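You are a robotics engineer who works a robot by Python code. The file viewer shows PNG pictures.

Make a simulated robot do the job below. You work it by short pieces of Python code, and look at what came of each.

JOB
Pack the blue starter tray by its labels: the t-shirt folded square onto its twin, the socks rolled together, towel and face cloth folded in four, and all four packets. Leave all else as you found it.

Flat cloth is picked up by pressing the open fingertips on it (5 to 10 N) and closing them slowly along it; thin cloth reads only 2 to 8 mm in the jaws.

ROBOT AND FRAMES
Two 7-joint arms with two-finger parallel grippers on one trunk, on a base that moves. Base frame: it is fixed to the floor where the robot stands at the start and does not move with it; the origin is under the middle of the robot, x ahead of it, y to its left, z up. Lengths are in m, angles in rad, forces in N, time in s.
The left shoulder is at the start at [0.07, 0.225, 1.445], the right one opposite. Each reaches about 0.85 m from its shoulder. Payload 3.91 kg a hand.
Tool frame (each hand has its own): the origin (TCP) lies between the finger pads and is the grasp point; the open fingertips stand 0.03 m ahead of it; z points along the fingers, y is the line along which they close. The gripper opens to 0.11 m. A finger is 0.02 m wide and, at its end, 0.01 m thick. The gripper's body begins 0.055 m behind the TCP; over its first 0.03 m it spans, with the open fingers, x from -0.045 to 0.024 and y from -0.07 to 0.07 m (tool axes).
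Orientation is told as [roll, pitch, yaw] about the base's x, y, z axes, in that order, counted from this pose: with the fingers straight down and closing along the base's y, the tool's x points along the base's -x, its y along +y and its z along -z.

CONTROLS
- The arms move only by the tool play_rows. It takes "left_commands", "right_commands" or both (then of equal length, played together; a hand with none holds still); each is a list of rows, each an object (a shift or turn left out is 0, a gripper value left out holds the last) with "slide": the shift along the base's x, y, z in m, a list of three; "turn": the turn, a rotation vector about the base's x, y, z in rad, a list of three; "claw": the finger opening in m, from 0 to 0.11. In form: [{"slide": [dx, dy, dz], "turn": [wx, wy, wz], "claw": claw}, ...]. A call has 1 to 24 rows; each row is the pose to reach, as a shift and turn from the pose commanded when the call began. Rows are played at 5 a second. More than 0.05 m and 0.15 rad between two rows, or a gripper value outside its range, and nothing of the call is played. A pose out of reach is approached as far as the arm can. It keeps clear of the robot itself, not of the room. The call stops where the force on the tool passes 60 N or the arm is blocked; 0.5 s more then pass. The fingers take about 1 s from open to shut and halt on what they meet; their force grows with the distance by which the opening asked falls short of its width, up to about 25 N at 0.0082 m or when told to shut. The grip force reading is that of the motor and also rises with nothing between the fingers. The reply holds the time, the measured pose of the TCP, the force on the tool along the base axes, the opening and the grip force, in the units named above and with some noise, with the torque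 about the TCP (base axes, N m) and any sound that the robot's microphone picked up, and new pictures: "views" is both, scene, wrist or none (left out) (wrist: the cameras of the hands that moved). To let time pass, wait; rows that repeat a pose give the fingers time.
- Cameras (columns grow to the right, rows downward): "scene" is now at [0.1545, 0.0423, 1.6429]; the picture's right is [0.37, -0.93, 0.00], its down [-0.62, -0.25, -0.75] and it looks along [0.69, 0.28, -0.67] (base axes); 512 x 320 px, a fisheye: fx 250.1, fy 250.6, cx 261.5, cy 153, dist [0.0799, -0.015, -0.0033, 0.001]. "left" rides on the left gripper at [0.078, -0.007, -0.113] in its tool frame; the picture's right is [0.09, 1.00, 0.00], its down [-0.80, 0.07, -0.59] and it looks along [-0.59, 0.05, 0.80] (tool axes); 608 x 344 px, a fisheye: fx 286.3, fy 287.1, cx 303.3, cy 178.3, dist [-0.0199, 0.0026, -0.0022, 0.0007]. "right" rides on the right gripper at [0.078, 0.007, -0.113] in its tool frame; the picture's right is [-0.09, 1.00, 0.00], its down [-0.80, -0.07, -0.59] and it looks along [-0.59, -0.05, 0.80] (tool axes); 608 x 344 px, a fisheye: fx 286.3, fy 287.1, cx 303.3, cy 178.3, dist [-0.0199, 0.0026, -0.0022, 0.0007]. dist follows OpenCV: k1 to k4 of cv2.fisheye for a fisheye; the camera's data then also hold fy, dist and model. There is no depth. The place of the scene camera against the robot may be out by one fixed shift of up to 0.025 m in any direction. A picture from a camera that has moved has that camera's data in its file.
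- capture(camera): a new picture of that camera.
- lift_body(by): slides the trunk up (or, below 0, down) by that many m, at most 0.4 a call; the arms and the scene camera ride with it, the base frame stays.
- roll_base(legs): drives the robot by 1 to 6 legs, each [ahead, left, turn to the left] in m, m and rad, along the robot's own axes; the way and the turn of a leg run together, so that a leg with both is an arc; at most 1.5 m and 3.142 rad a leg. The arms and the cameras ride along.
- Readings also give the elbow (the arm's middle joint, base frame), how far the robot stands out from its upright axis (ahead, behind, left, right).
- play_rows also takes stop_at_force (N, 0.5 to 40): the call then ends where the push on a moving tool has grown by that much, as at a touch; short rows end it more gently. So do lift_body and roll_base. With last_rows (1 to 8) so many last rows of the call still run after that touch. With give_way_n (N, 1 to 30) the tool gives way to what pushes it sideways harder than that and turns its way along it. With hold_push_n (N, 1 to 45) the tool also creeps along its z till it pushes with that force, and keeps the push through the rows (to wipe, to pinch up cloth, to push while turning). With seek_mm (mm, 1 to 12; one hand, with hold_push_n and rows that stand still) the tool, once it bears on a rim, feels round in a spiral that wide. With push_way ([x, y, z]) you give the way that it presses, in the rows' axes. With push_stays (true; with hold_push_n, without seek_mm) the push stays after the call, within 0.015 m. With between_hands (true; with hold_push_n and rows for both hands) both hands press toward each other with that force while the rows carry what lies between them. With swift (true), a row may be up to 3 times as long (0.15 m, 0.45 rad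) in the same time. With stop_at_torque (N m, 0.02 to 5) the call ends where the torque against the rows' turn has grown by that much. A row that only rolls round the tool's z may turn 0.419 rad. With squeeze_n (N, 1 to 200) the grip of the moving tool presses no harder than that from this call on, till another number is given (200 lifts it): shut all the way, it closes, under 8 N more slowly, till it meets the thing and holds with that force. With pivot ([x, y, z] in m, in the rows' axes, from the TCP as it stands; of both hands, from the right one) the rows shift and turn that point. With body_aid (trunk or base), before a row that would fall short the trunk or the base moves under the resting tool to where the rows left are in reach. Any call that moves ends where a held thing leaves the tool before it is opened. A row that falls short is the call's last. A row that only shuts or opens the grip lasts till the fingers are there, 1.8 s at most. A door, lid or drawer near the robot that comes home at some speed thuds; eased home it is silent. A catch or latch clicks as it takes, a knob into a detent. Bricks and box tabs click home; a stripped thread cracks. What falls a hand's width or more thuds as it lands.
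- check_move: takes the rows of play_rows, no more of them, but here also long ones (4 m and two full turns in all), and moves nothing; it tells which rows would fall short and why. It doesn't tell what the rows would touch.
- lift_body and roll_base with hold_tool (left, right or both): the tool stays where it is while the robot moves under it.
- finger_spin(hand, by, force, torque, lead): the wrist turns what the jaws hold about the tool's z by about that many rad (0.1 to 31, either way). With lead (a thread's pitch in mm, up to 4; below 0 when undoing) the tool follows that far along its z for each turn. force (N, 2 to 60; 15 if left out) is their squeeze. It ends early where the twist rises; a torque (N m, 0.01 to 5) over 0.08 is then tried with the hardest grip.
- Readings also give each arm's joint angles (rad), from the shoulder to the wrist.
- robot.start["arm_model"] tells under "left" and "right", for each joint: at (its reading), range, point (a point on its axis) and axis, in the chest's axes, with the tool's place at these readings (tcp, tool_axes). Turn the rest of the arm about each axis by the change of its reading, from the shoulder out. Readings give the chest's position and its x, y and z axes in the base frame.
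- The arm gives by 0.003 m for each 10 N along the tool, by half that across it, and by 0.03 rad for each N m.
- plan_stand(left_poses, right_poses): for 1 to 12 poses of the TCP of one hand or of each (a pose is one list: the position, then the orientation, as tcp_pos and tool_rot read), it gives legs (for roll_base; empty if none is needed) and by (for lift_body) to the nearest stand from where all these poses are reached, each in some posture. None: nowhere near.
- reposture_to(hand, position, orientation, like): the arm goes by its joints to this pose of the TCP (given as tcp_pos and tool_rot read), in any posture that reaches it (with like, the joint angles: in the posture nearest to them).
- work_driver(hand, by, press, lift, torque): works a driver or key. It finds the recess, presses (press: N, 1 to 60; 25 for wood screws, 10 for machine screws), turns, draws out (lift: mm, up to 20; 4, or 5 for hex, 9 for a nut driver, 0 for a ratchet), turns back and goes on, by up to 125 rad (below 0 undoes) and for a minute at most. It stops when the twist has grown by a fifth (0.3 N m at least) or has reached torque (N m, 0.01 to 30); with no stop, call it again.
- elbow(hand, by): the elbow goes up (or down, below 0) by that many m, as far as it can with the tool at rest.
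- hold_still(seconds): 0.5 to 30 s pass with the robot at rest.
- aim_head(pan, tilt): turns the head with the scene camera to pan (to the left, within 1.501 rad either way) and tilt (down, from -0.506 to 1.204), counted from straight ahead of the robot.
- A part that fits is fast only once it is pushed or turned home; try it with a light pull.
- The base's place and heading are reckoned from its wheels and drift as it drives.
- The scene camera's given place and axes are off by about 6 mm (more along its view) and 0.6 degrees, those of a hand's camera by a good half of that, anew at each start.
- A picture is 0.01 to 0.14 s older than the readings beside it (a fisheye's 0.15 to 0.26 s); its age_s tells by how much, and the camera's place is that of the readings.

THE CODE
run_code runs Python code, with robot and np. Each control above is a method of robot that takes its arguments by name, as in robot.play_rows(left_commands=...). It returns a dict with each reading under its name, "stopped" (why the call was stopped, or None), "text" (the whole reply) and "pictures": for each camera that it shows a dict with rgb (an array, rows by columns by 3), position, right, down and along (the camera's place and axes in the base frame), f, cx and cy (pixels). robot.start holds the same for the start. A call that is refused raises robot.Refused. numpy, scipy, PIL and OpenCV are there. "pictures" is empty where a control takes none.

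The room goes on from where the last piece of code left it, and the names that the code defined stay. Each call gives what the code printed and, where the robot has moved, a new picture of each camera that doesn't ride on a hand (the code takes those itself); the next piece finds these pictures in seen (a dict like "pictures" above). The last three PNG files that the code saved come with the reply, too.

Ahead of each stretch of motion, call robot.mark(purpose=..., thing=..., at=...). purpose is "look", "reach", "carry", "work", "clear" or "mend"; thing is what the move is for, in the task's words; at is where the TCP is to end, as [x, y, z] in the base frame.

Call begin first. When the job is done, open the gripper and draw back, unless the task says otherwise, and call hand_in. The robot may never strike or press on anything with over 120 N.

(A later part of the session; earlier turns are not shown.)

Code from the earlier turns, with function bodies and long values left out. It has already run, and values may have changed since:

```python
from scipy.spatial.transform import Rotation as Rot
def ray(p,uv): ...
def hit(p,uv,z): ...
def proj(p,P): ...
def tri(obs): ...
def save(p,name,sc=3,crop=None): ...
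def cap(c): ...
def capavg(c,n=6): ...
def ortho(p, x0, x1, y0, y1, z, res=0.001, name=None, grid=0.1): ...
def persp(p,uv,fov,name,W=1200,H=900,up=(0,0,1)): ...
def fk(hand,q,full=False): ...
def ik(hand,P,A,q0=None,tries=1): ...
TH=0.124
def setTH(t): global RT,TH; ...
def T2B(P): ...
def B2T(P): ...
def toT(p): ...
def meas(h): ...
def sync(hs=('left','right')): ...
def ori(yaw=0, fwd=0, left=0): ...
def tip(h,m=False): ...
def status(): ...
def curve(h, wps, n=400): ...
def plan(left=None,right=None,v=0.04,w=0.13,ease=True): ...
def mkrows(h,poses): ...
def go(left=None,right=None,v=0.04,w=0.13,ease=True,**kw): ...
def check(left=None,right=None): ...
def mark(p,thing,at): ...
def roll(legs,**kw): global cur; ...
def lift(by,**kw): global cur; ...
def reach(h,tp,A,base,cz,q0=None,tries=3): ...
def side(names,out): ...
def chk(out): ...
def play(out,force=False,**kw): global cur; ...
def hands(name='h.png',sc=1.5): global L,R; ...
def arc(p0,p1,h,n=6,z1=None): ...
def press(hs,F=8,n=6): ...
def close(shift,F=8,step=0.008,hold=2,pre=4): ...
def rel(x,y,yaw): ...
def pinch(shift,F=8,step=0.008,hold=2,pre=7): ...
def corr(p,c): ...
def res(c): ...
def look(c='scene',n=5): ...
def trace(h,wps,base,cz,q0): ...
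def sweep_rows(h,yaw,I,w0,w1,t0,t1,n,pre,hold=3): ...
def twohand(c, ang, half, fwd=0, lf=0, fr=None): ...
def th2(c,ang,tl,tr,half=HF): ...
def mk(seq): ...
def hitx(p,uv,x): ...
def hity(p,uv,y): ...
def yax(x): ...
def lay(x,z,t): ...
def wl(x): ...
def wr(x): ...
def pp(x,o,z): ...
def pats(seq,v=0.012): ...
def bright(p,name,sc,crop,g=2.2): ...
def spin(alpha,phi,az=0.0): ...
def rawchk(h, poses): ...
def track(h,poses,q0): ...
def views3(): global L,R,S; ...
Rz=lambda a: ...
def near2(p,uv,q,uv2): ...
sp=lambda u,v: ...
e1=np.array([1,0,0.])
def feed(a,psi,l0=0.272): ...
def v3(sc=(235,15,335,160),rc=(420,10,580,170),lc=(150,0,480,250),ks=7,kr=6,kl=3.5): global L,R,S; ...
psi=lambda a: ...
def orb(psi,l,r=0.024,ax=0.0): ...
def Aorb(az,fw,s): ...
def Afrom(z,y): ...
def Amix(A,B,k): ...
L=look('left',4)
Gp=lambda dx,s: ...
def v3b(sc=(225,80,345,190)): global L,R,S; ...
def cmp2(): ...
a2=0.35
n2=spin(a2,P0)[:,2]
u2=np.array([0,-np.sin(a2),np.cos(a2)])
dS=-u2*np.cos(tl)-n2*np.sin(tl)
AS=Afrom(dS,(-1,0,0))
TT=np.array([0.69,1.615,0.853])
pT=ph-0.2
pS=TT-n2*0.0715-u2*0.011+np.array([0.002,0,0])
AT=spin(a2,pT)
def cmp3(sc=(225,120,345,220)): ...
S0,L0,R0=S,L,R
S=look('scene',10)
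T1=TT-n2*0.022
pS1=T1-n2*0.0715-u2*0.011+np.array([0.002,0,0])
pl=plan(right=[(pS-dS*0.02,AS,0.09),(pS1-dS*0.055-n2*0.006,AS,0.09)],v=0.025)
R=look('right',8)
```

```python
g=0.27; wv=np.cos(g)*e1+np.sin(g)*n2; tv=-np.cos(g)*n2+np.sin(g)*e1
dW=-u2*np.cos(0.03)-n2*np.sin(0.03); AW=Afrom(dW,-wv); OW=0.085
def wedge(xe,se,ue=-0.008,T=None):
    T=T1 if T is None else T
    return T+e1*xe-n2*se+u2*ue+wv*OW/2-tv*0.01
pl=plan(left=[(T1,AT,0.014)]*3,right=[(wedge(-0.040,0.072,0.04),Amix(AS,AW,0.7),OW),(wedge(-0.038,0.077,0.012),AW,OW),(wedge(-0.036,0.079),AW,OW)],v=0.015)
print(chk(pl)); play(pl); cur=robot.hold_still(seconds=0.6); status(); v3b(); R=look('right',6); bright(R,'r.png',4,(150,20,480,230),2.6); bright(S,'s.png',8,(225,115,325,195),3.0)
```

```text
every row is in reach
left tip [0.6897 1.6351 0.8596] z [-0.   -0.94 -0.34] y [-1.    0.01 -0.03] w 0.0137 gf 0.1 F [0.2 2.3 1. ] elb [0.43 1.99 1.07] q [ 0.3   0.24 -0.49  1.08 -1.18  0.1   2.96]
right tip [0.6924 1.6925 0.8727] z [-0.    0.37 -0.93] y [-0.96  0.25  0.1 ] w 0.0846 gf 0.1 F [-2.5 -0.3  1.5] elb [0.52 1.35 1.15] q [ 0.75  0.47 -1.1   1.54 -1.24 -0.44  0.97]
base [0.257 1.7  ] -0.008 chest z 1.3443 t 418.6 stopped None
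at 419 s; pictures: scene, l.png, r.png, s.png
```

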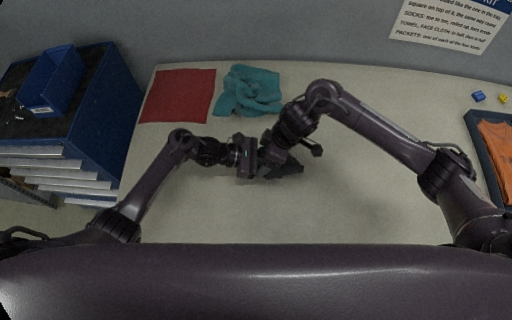

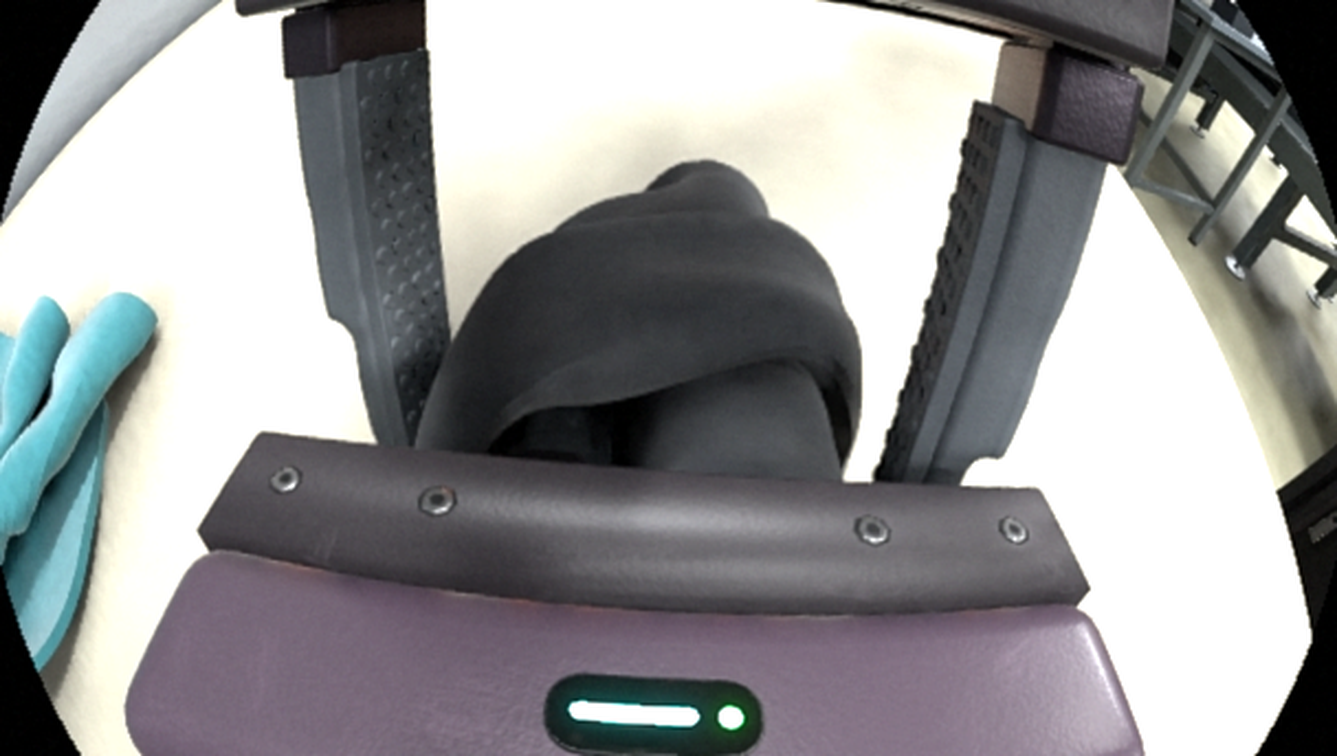

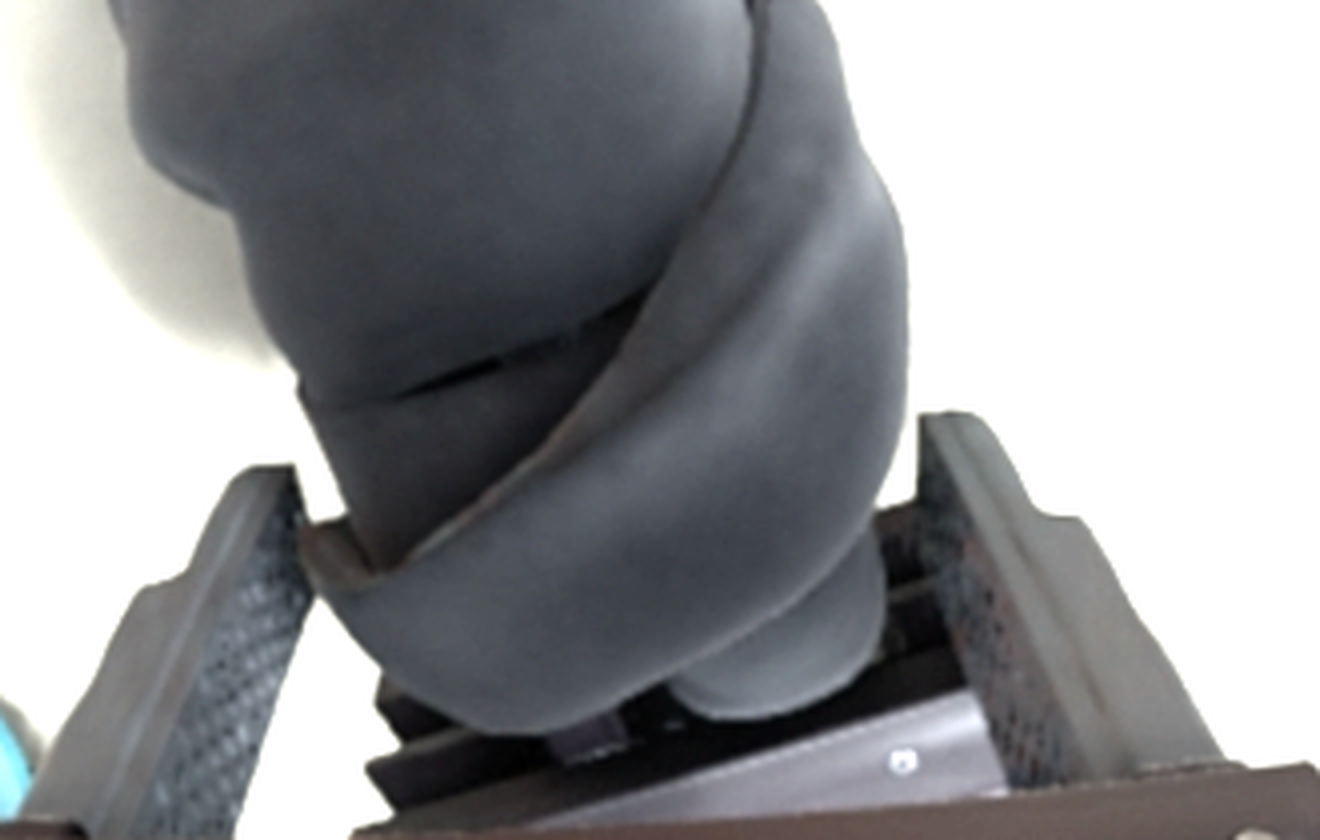

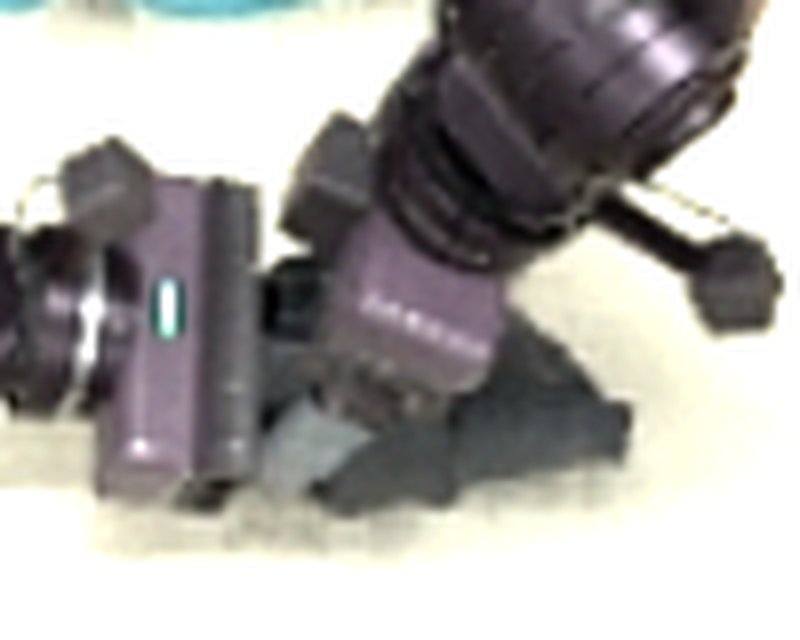

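```python
def Fm(h): return B2Tv(cur[h+'_mean force']) if 'B2Tv' in globals() else Rot.from_rotvec([0,0,-TH]).as_matrix()@np.array(cur[h+'_mean force'])
print([k for k in cur if 'force' in k])
def FF():
    global cur
    cur=robot.hold_still(seconds=0.5); return Fm('left'),Fm('right')
f0=FF()
for se in (0.081,0.0825,0.084,0.0855):
    go(right=[(wedge(-0.034,se),AW,OW)]); f=FF(); d=((f[0]-f0[0])-(f[1]-f0[1]))/2
    print(se,'axial',round(-d@n2,2),'x',round(d[0],2),np.round(f[0],1),np.round(f[1],1))
    if -d@n2>2.0: break
```

```text
['left_contact_force', 'left_mean force', 'left_grip_force', 'right_contact_force', 'right_mean force', 'right_grip_force']
0.081 axial 0.29 x -0.61 [0.4 2.1 0.9] [-1.1 -1.   0.7]
0.0825 axial -0.04 x -0.07 [0.4 2.1 0.8] [-2.2 -0.2  0.5]
0.084 axial 0.61 x -0.4 [0.2 2.3 0.7] [-1.8 -1.4  0.6]
0.0855 axial 1.97 x -0.75 [-0.1  4.   0.6] [-1.4 -2.4  0. ]
at 424 s; pictures: scene
```

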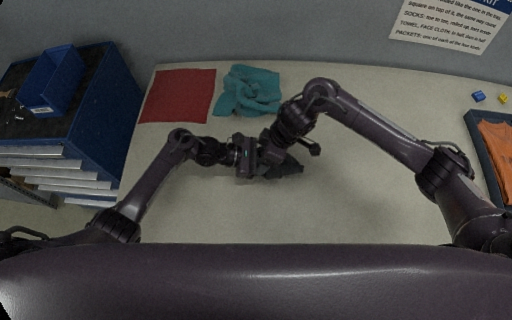

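```python
for xe in (-0.028,-0.025,-0.023,-0.0215,-0.020):
    go(right=[(wedge(xe,0.0853),AW,OW)],v=0.004); f=FF(); d=((f[0]-f0[0])-(f[1]-f0[1]))/2
    print(xe,'axial',round(-d@n2,2),'x',round(d[0],2),np.round(f[0],1),np.round(f[1],1),cur['left_width'])
    if d[0]>4.0: break
v3b(); R=look('right',6); bright(R,'r.png',4,(150,20,480,230),2.6); bright(S,'s.png',8,(225,115,325,195),3.0)
```

```text
-0.028 axial 1.16 x 0.69 [ 0.7  2.4 -0.6] [-3.4 -3.2  1.1] 0.0137
-0.025 axial 0.63 x 0.89 [ 1.   2.6 -1. ] [-3.5 -2.3  1.9] 0.0137
-0.023 axial 0.29 x 1.61 [ 1.7  2.7 -2. ] [-4.2 -2.1  2.6] 0.0137
-0.0215 axial 1.0 x 2.73 [ 2.8  3.1 -2. ] [-5.4 -2.8  1.6] 0.0133
-0.02 axial 0.28 x 3.3 [ 3.5  3.  -2.6] [-5.9 -1.7  1.8] 0.0133
at 430 s; pictures: scene, l.png, r.png, s.png
```

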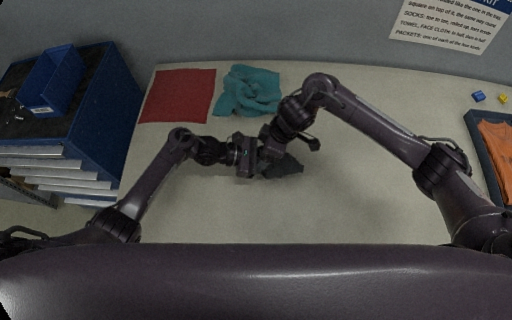

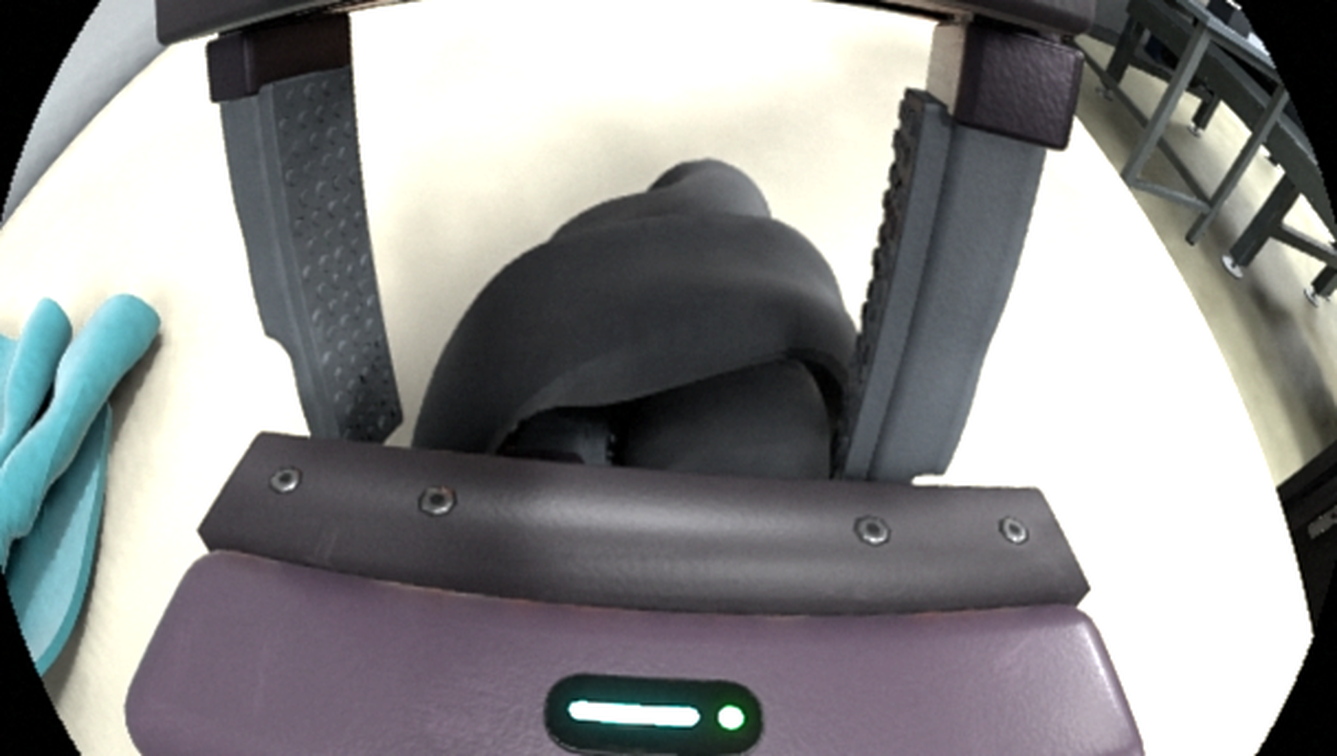

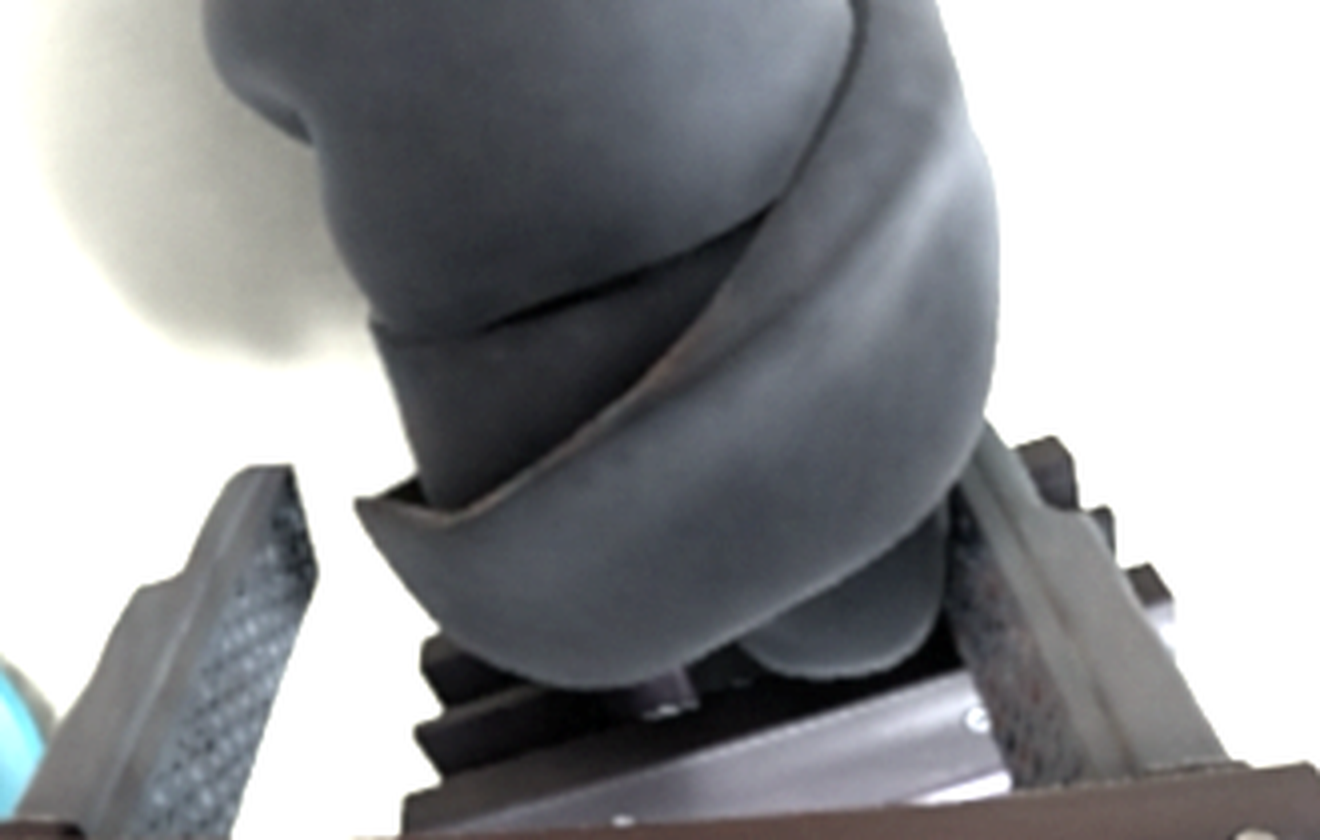

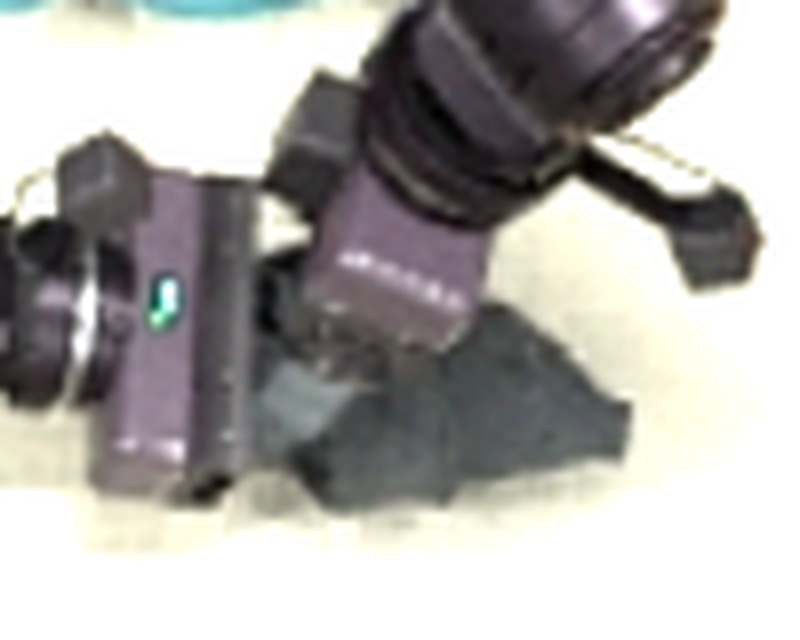

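```python
S0,L0,R0=S,L,R
pW=wedge(-0.018,0.0853)
go(right=[(pW,AW,OW)],v=0.004)
go(left=[(T1-n2*0.011,AT,None)],v=0.003); f=FF(); d=((f[0]-f0[0])-(f[1]-f0[1]))/2; print('axial',round(-d@n2,2),'x',round(d[0],2),cur['left_width'])
v3b(); R=look('right',6)
def cmp4():
    bright(S0,'a.png',8,(215,115,315,195),3.0); bright(S,'b.png',8,(215,115,315,195),3.0); side(['a.png','b.png'],'s.png')
    bright(L0,'a.png',3.2,(170,60,430,240),2.6); bright(L,'b.png',3.2,(170,60,430,240),2.6); side(['a.png','b.png'],'l.png')
    bright(R0,'a.png',3.6,(220,20,460,235),2.8); bright(R,'b.png',3.6,(220,20,460,235),2.8); side(['a.png','b.png'],'r.png')
cmp4()
```

```text
axial -5.57 x 4.63 0.0125
at 433 s; pictures: scene, s.png, l.png, r.png
```

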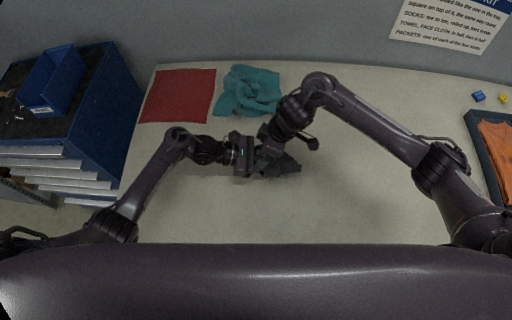

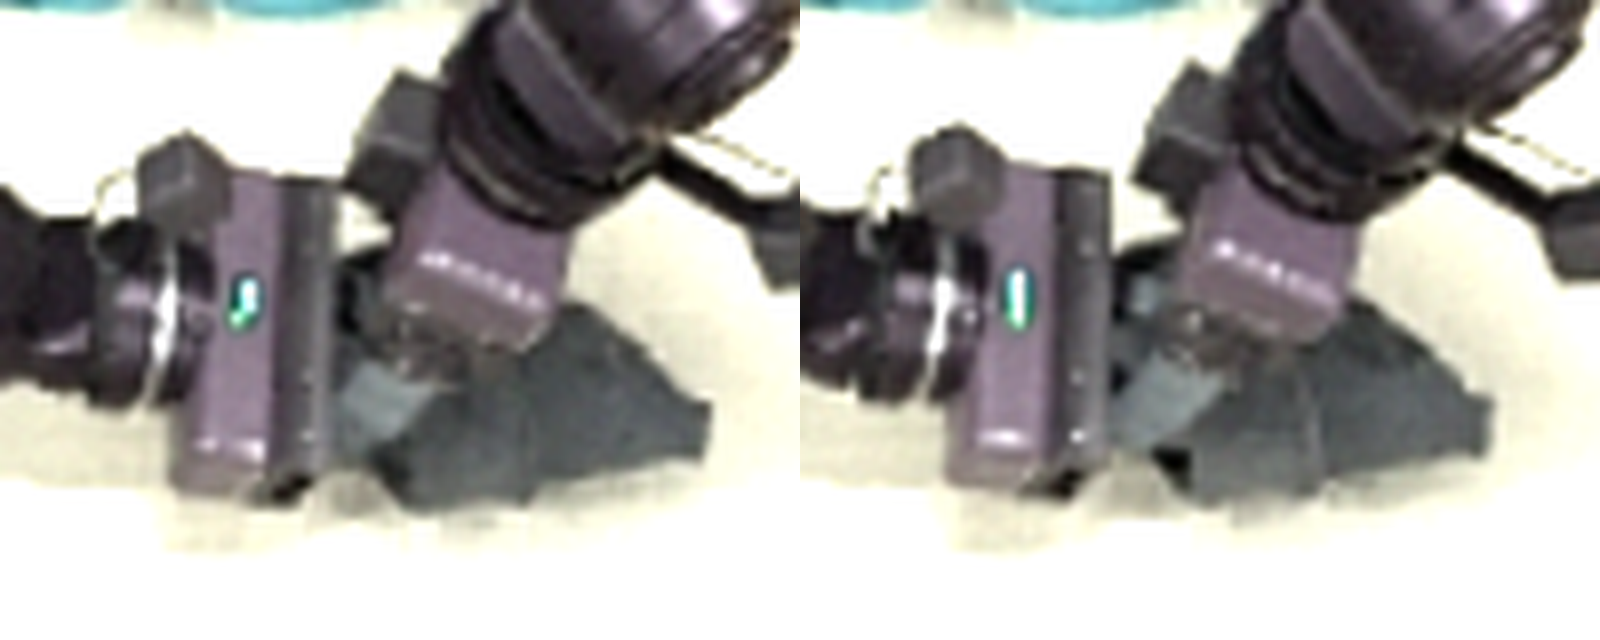

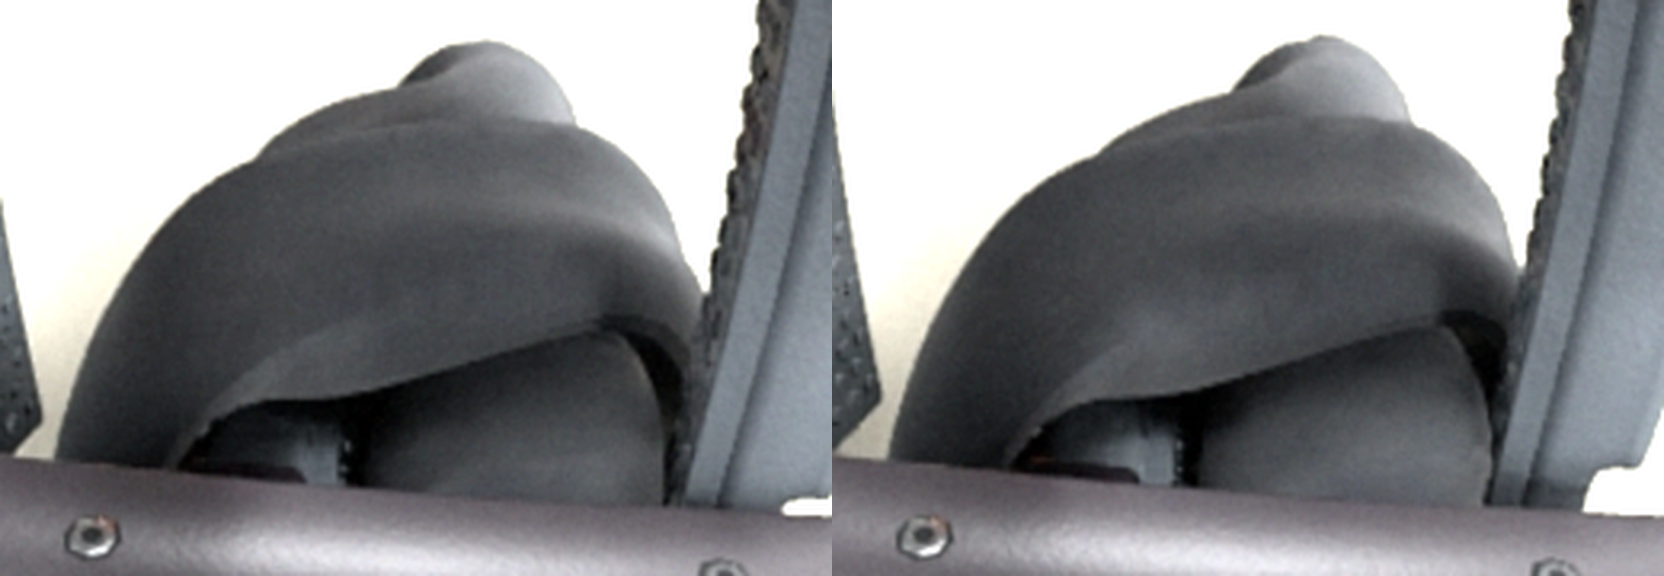

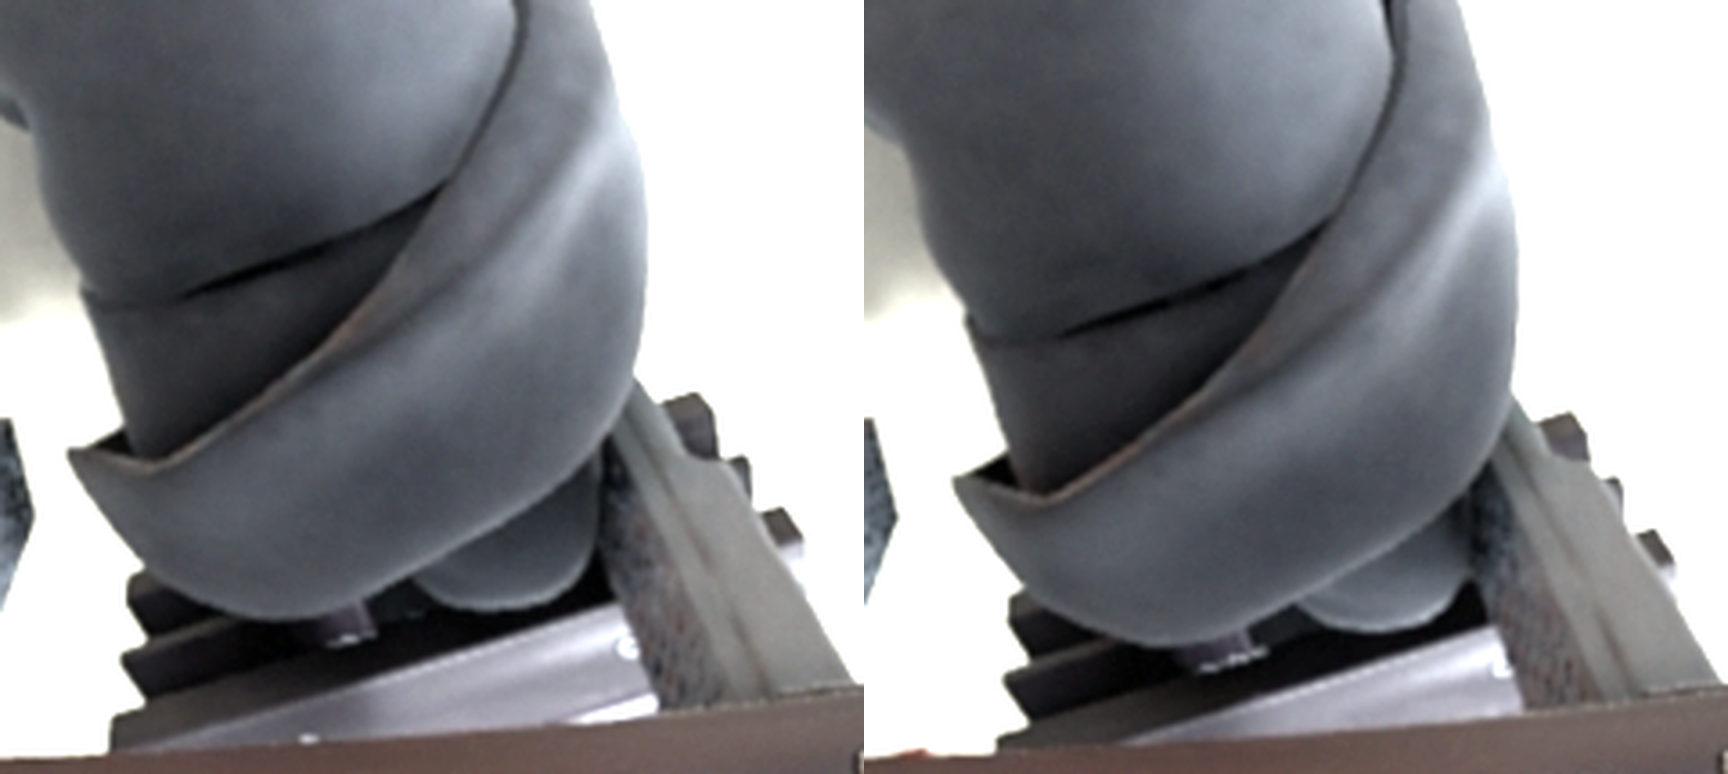

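```python
S0,L0,R0=S,L,R
go(left=[(T1-n2*0.02,AT,None)],v=0.003); f=FF(); d=((f[0]-f0[0])-(f[1]-f0[1]))/2; print('axial',round(-d@n2,2),'x',round(d[0],2),cur['left_width']); status()
v3b(); R=look('right',6); cmp4()
```

```text
axial -5.47 x 5.03 0.0125
left tip [0.6925 1.6526 0.8671] z [-0.   -0.94 -0.34] y [-1.    0.01 -0.03] w 0.0125 gf 0.0 F [ 5.5 -3.2 -3. ] elb [0.43 2.   1.07] q [ 0.3   0.27 -0.46  1.11 -1.21  0.11  2.97]
right tip [0.7072 1.7017 0.8757] z [-0.01  0.38 -0.93] y [-0.96  0.25  0.11] w 0.0862 gf 3.7 F [-7.2  3.7  3.7] elb [0.53 1.37 1.15] q [ 0.78  0.43 -1.1   1.46 -1.25 -0.42  0.95]
base [0.257 1.7  ] -0.008 chest z 1.3443 t 434.8 stopped None
at 435 s; pictures: scene, s.png, l.png, r.png
```

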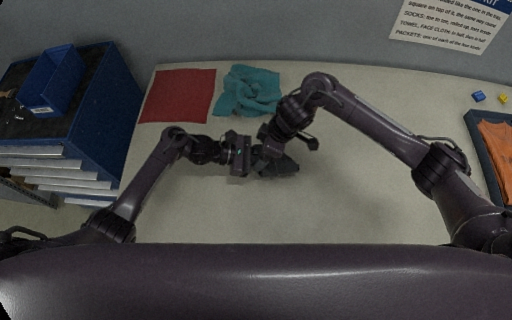

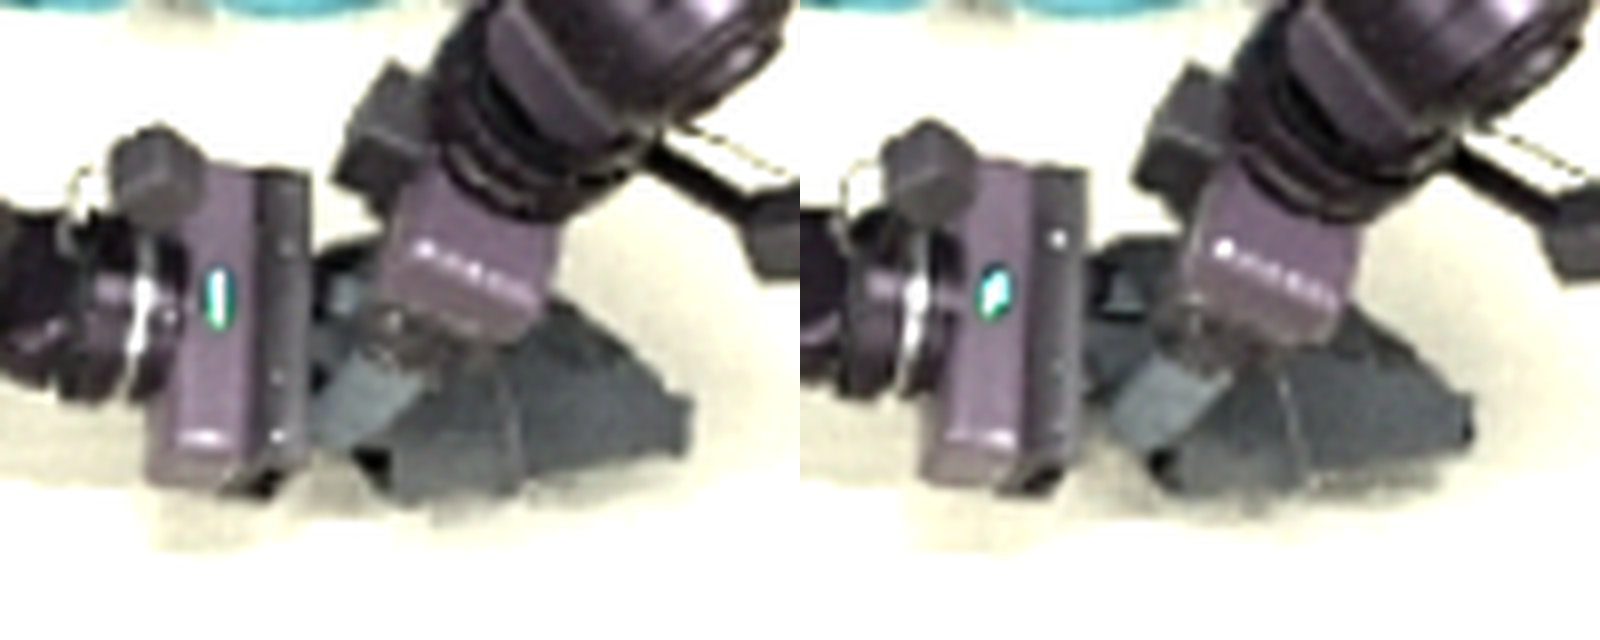

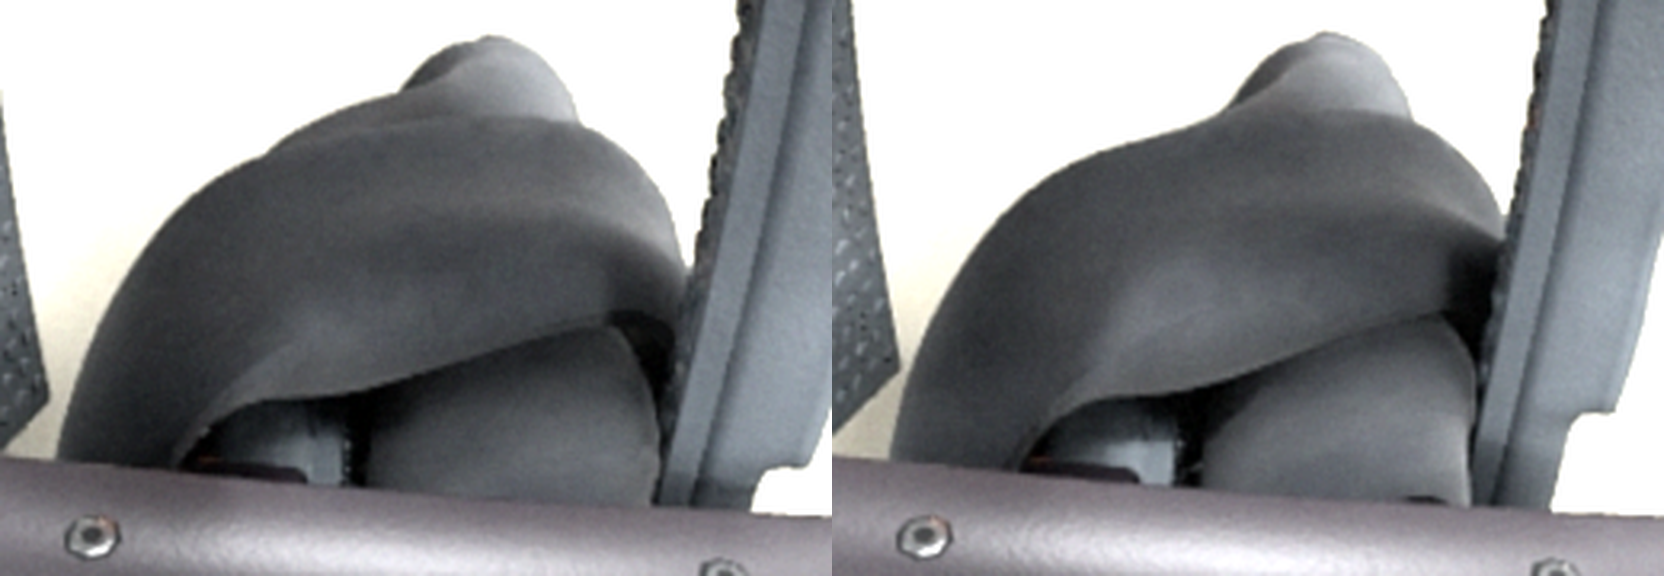

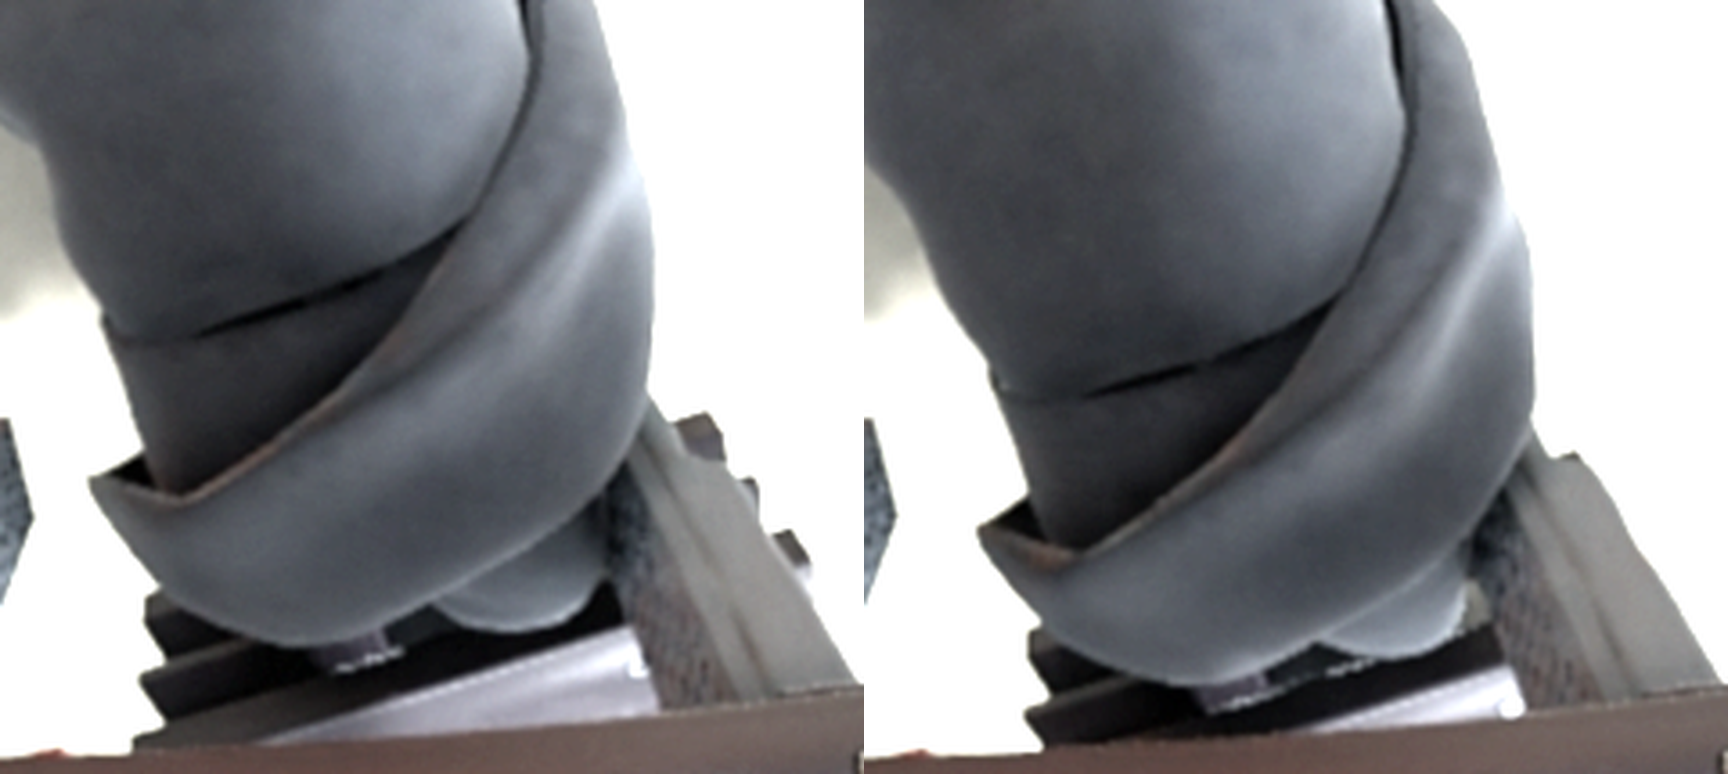

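```python
S0,L0,R0=S,L,R
pW=wedge(-0.0165,0.0853)
go(left=[(T1-n2*0.033,AT,None)],right=[(pW,AW,OW)],v=0.003); f=FF(); d=((f[0]-f0[0])-(f[1]-f0[1]))/2; print('axial',round(-d@n2,2),'x',round(d[0],2),cur['left_width'])
v3b(); R=look('right',6); cmp4()
```

```text
axial -6.89 x 6.44 0.0121
at 438 s; pictures: scene, s.png, l.png, r.png
```

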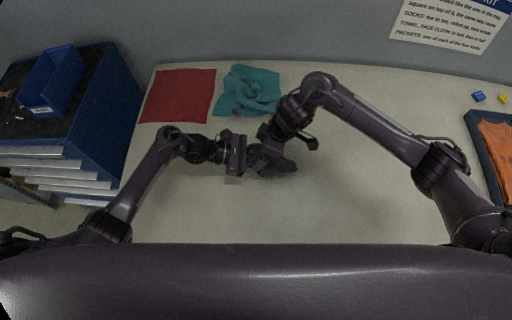

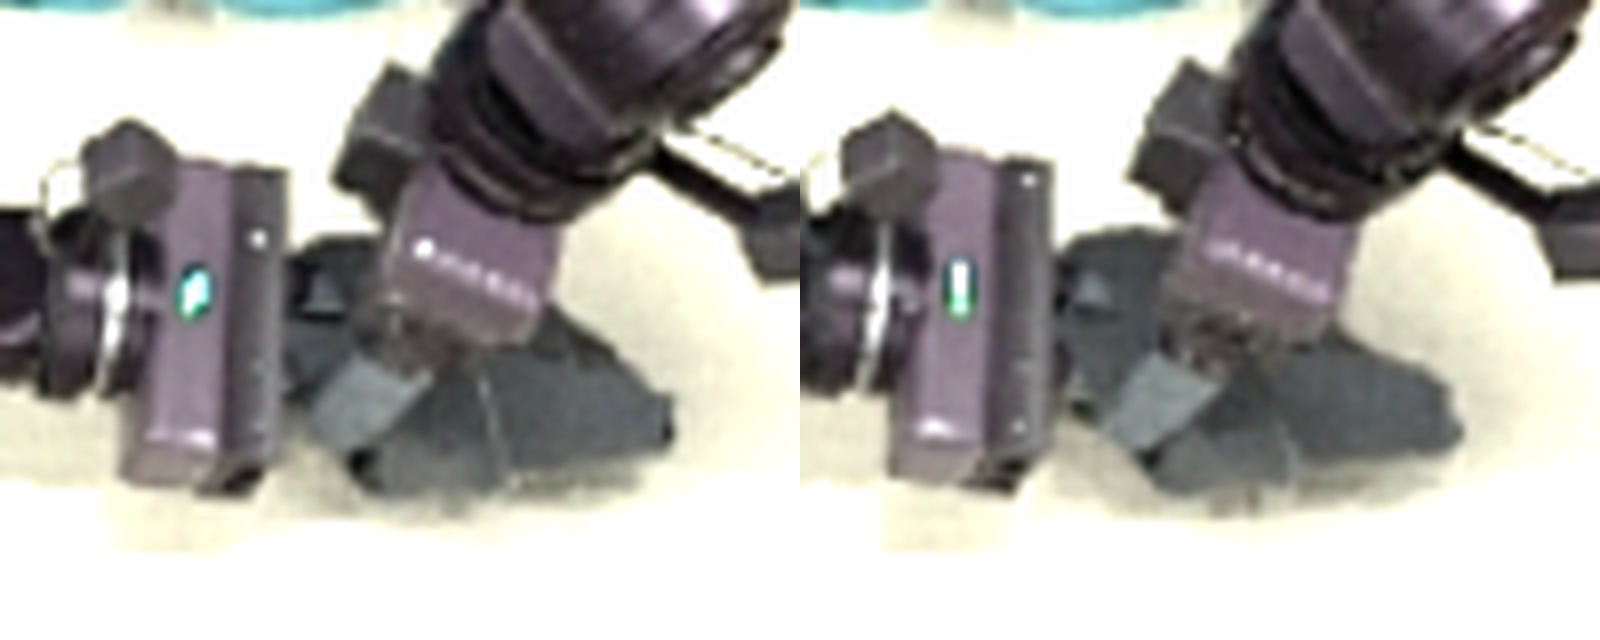

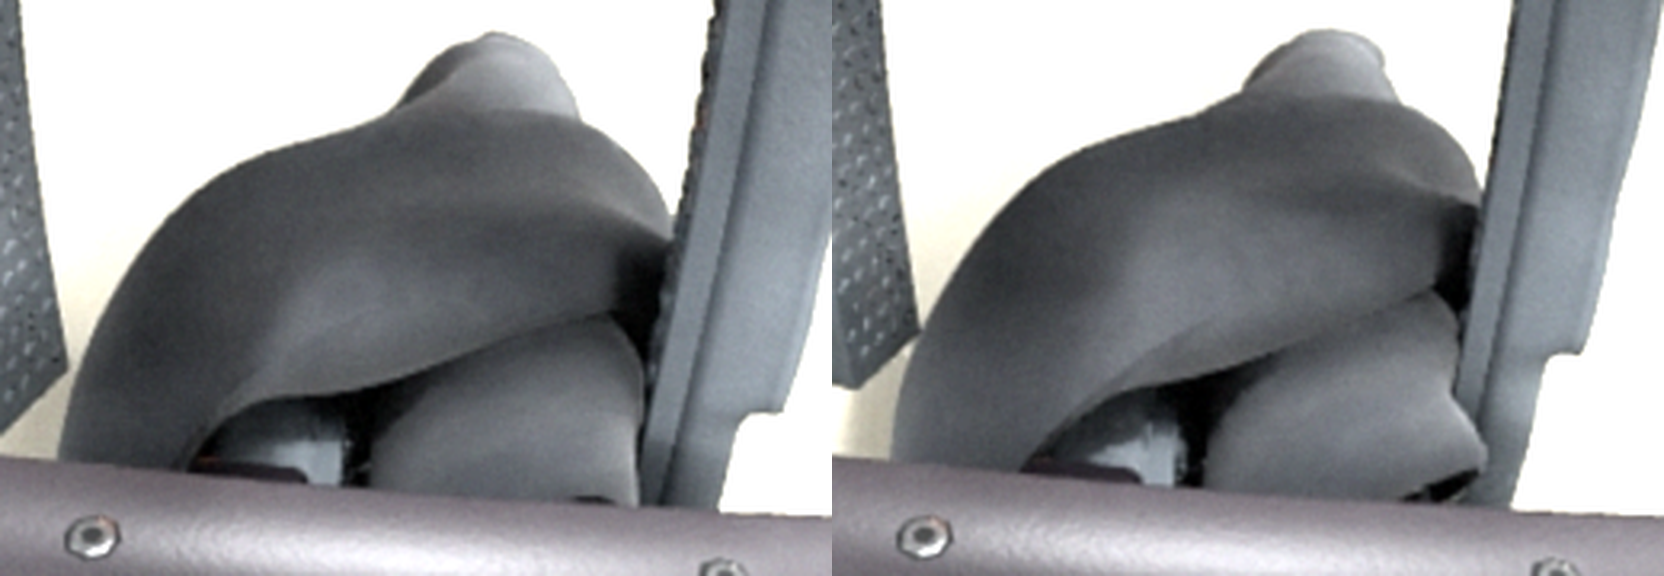

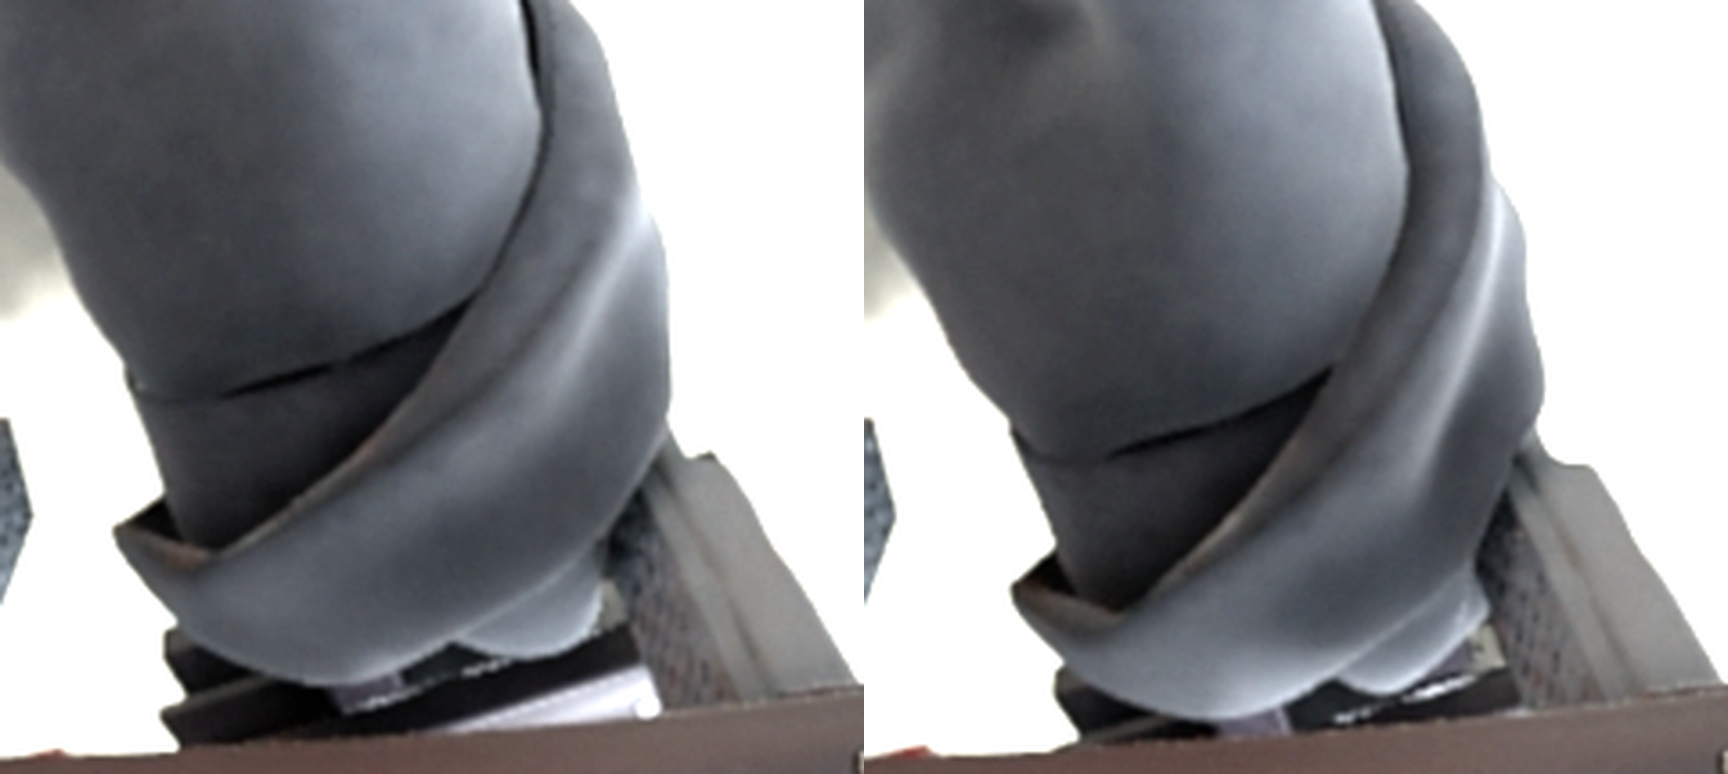

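```python
T2=T1-n2*0.033; T3=np.array([T2[0],T2[1],0.855])
go(right=[(wedge(-0.034,0.0853),AW,OW)],v=0.01)
g=0.78; wv=np.cos(g)*e1+np.sin(g)*n2; tv=-np.cos(g)*n2+np.sin(g)*e1; AW0=AW
AW=Afrom(dW,-wv); OW=0.11
pl=plan(left=[(T2+[0,0,-0.004],AT,0.014),((T2+T3)/2,AT,0.014),(T3,AT,0.014),(T3,AT,0.014)],
        right=[(tip('right')+u2*0.02,AW0,0.10),(wedge(-0.045,0.07,0.03,(T2+T3)/2),Amix(AW0,AW,0.6),OW),(wedge(-0.04,0.073,0.01,T3),AW,OW),(wedge(-0.036,0.0755,-0.009,T3),AW,OW)],v=0.015)
print(chk(pl)); play(pl); f0=FF(); print(f0)
for se in (0.0775,0.079,0.0805,0.082):
    go(right=[(wedge(-0.034,se,-0.009,T3),AW,OW)]); f=FF(); d=((f[0]-f0[0])-(f[1]-f0[1]))/2
    print(se,'axial',round(-d@n2,2),'x',round(d[0],2))
    if -d@n2>1.3: break
S0,L0,R0=S,L,R; v3b(); R=look('right',6); cmp4(); bright(R,'r.png',3.2,(130,0,500,240),2.8)
```

```text
every row is in reach
(array([-0.4172,  1.2613,  1.22  ]), array([-1.9214,  0.1891,  0.54  ]))
0.0775 axial 2.8 x 0.33
at 442 s; pictures: scene, s.png, l.png, r.png
```

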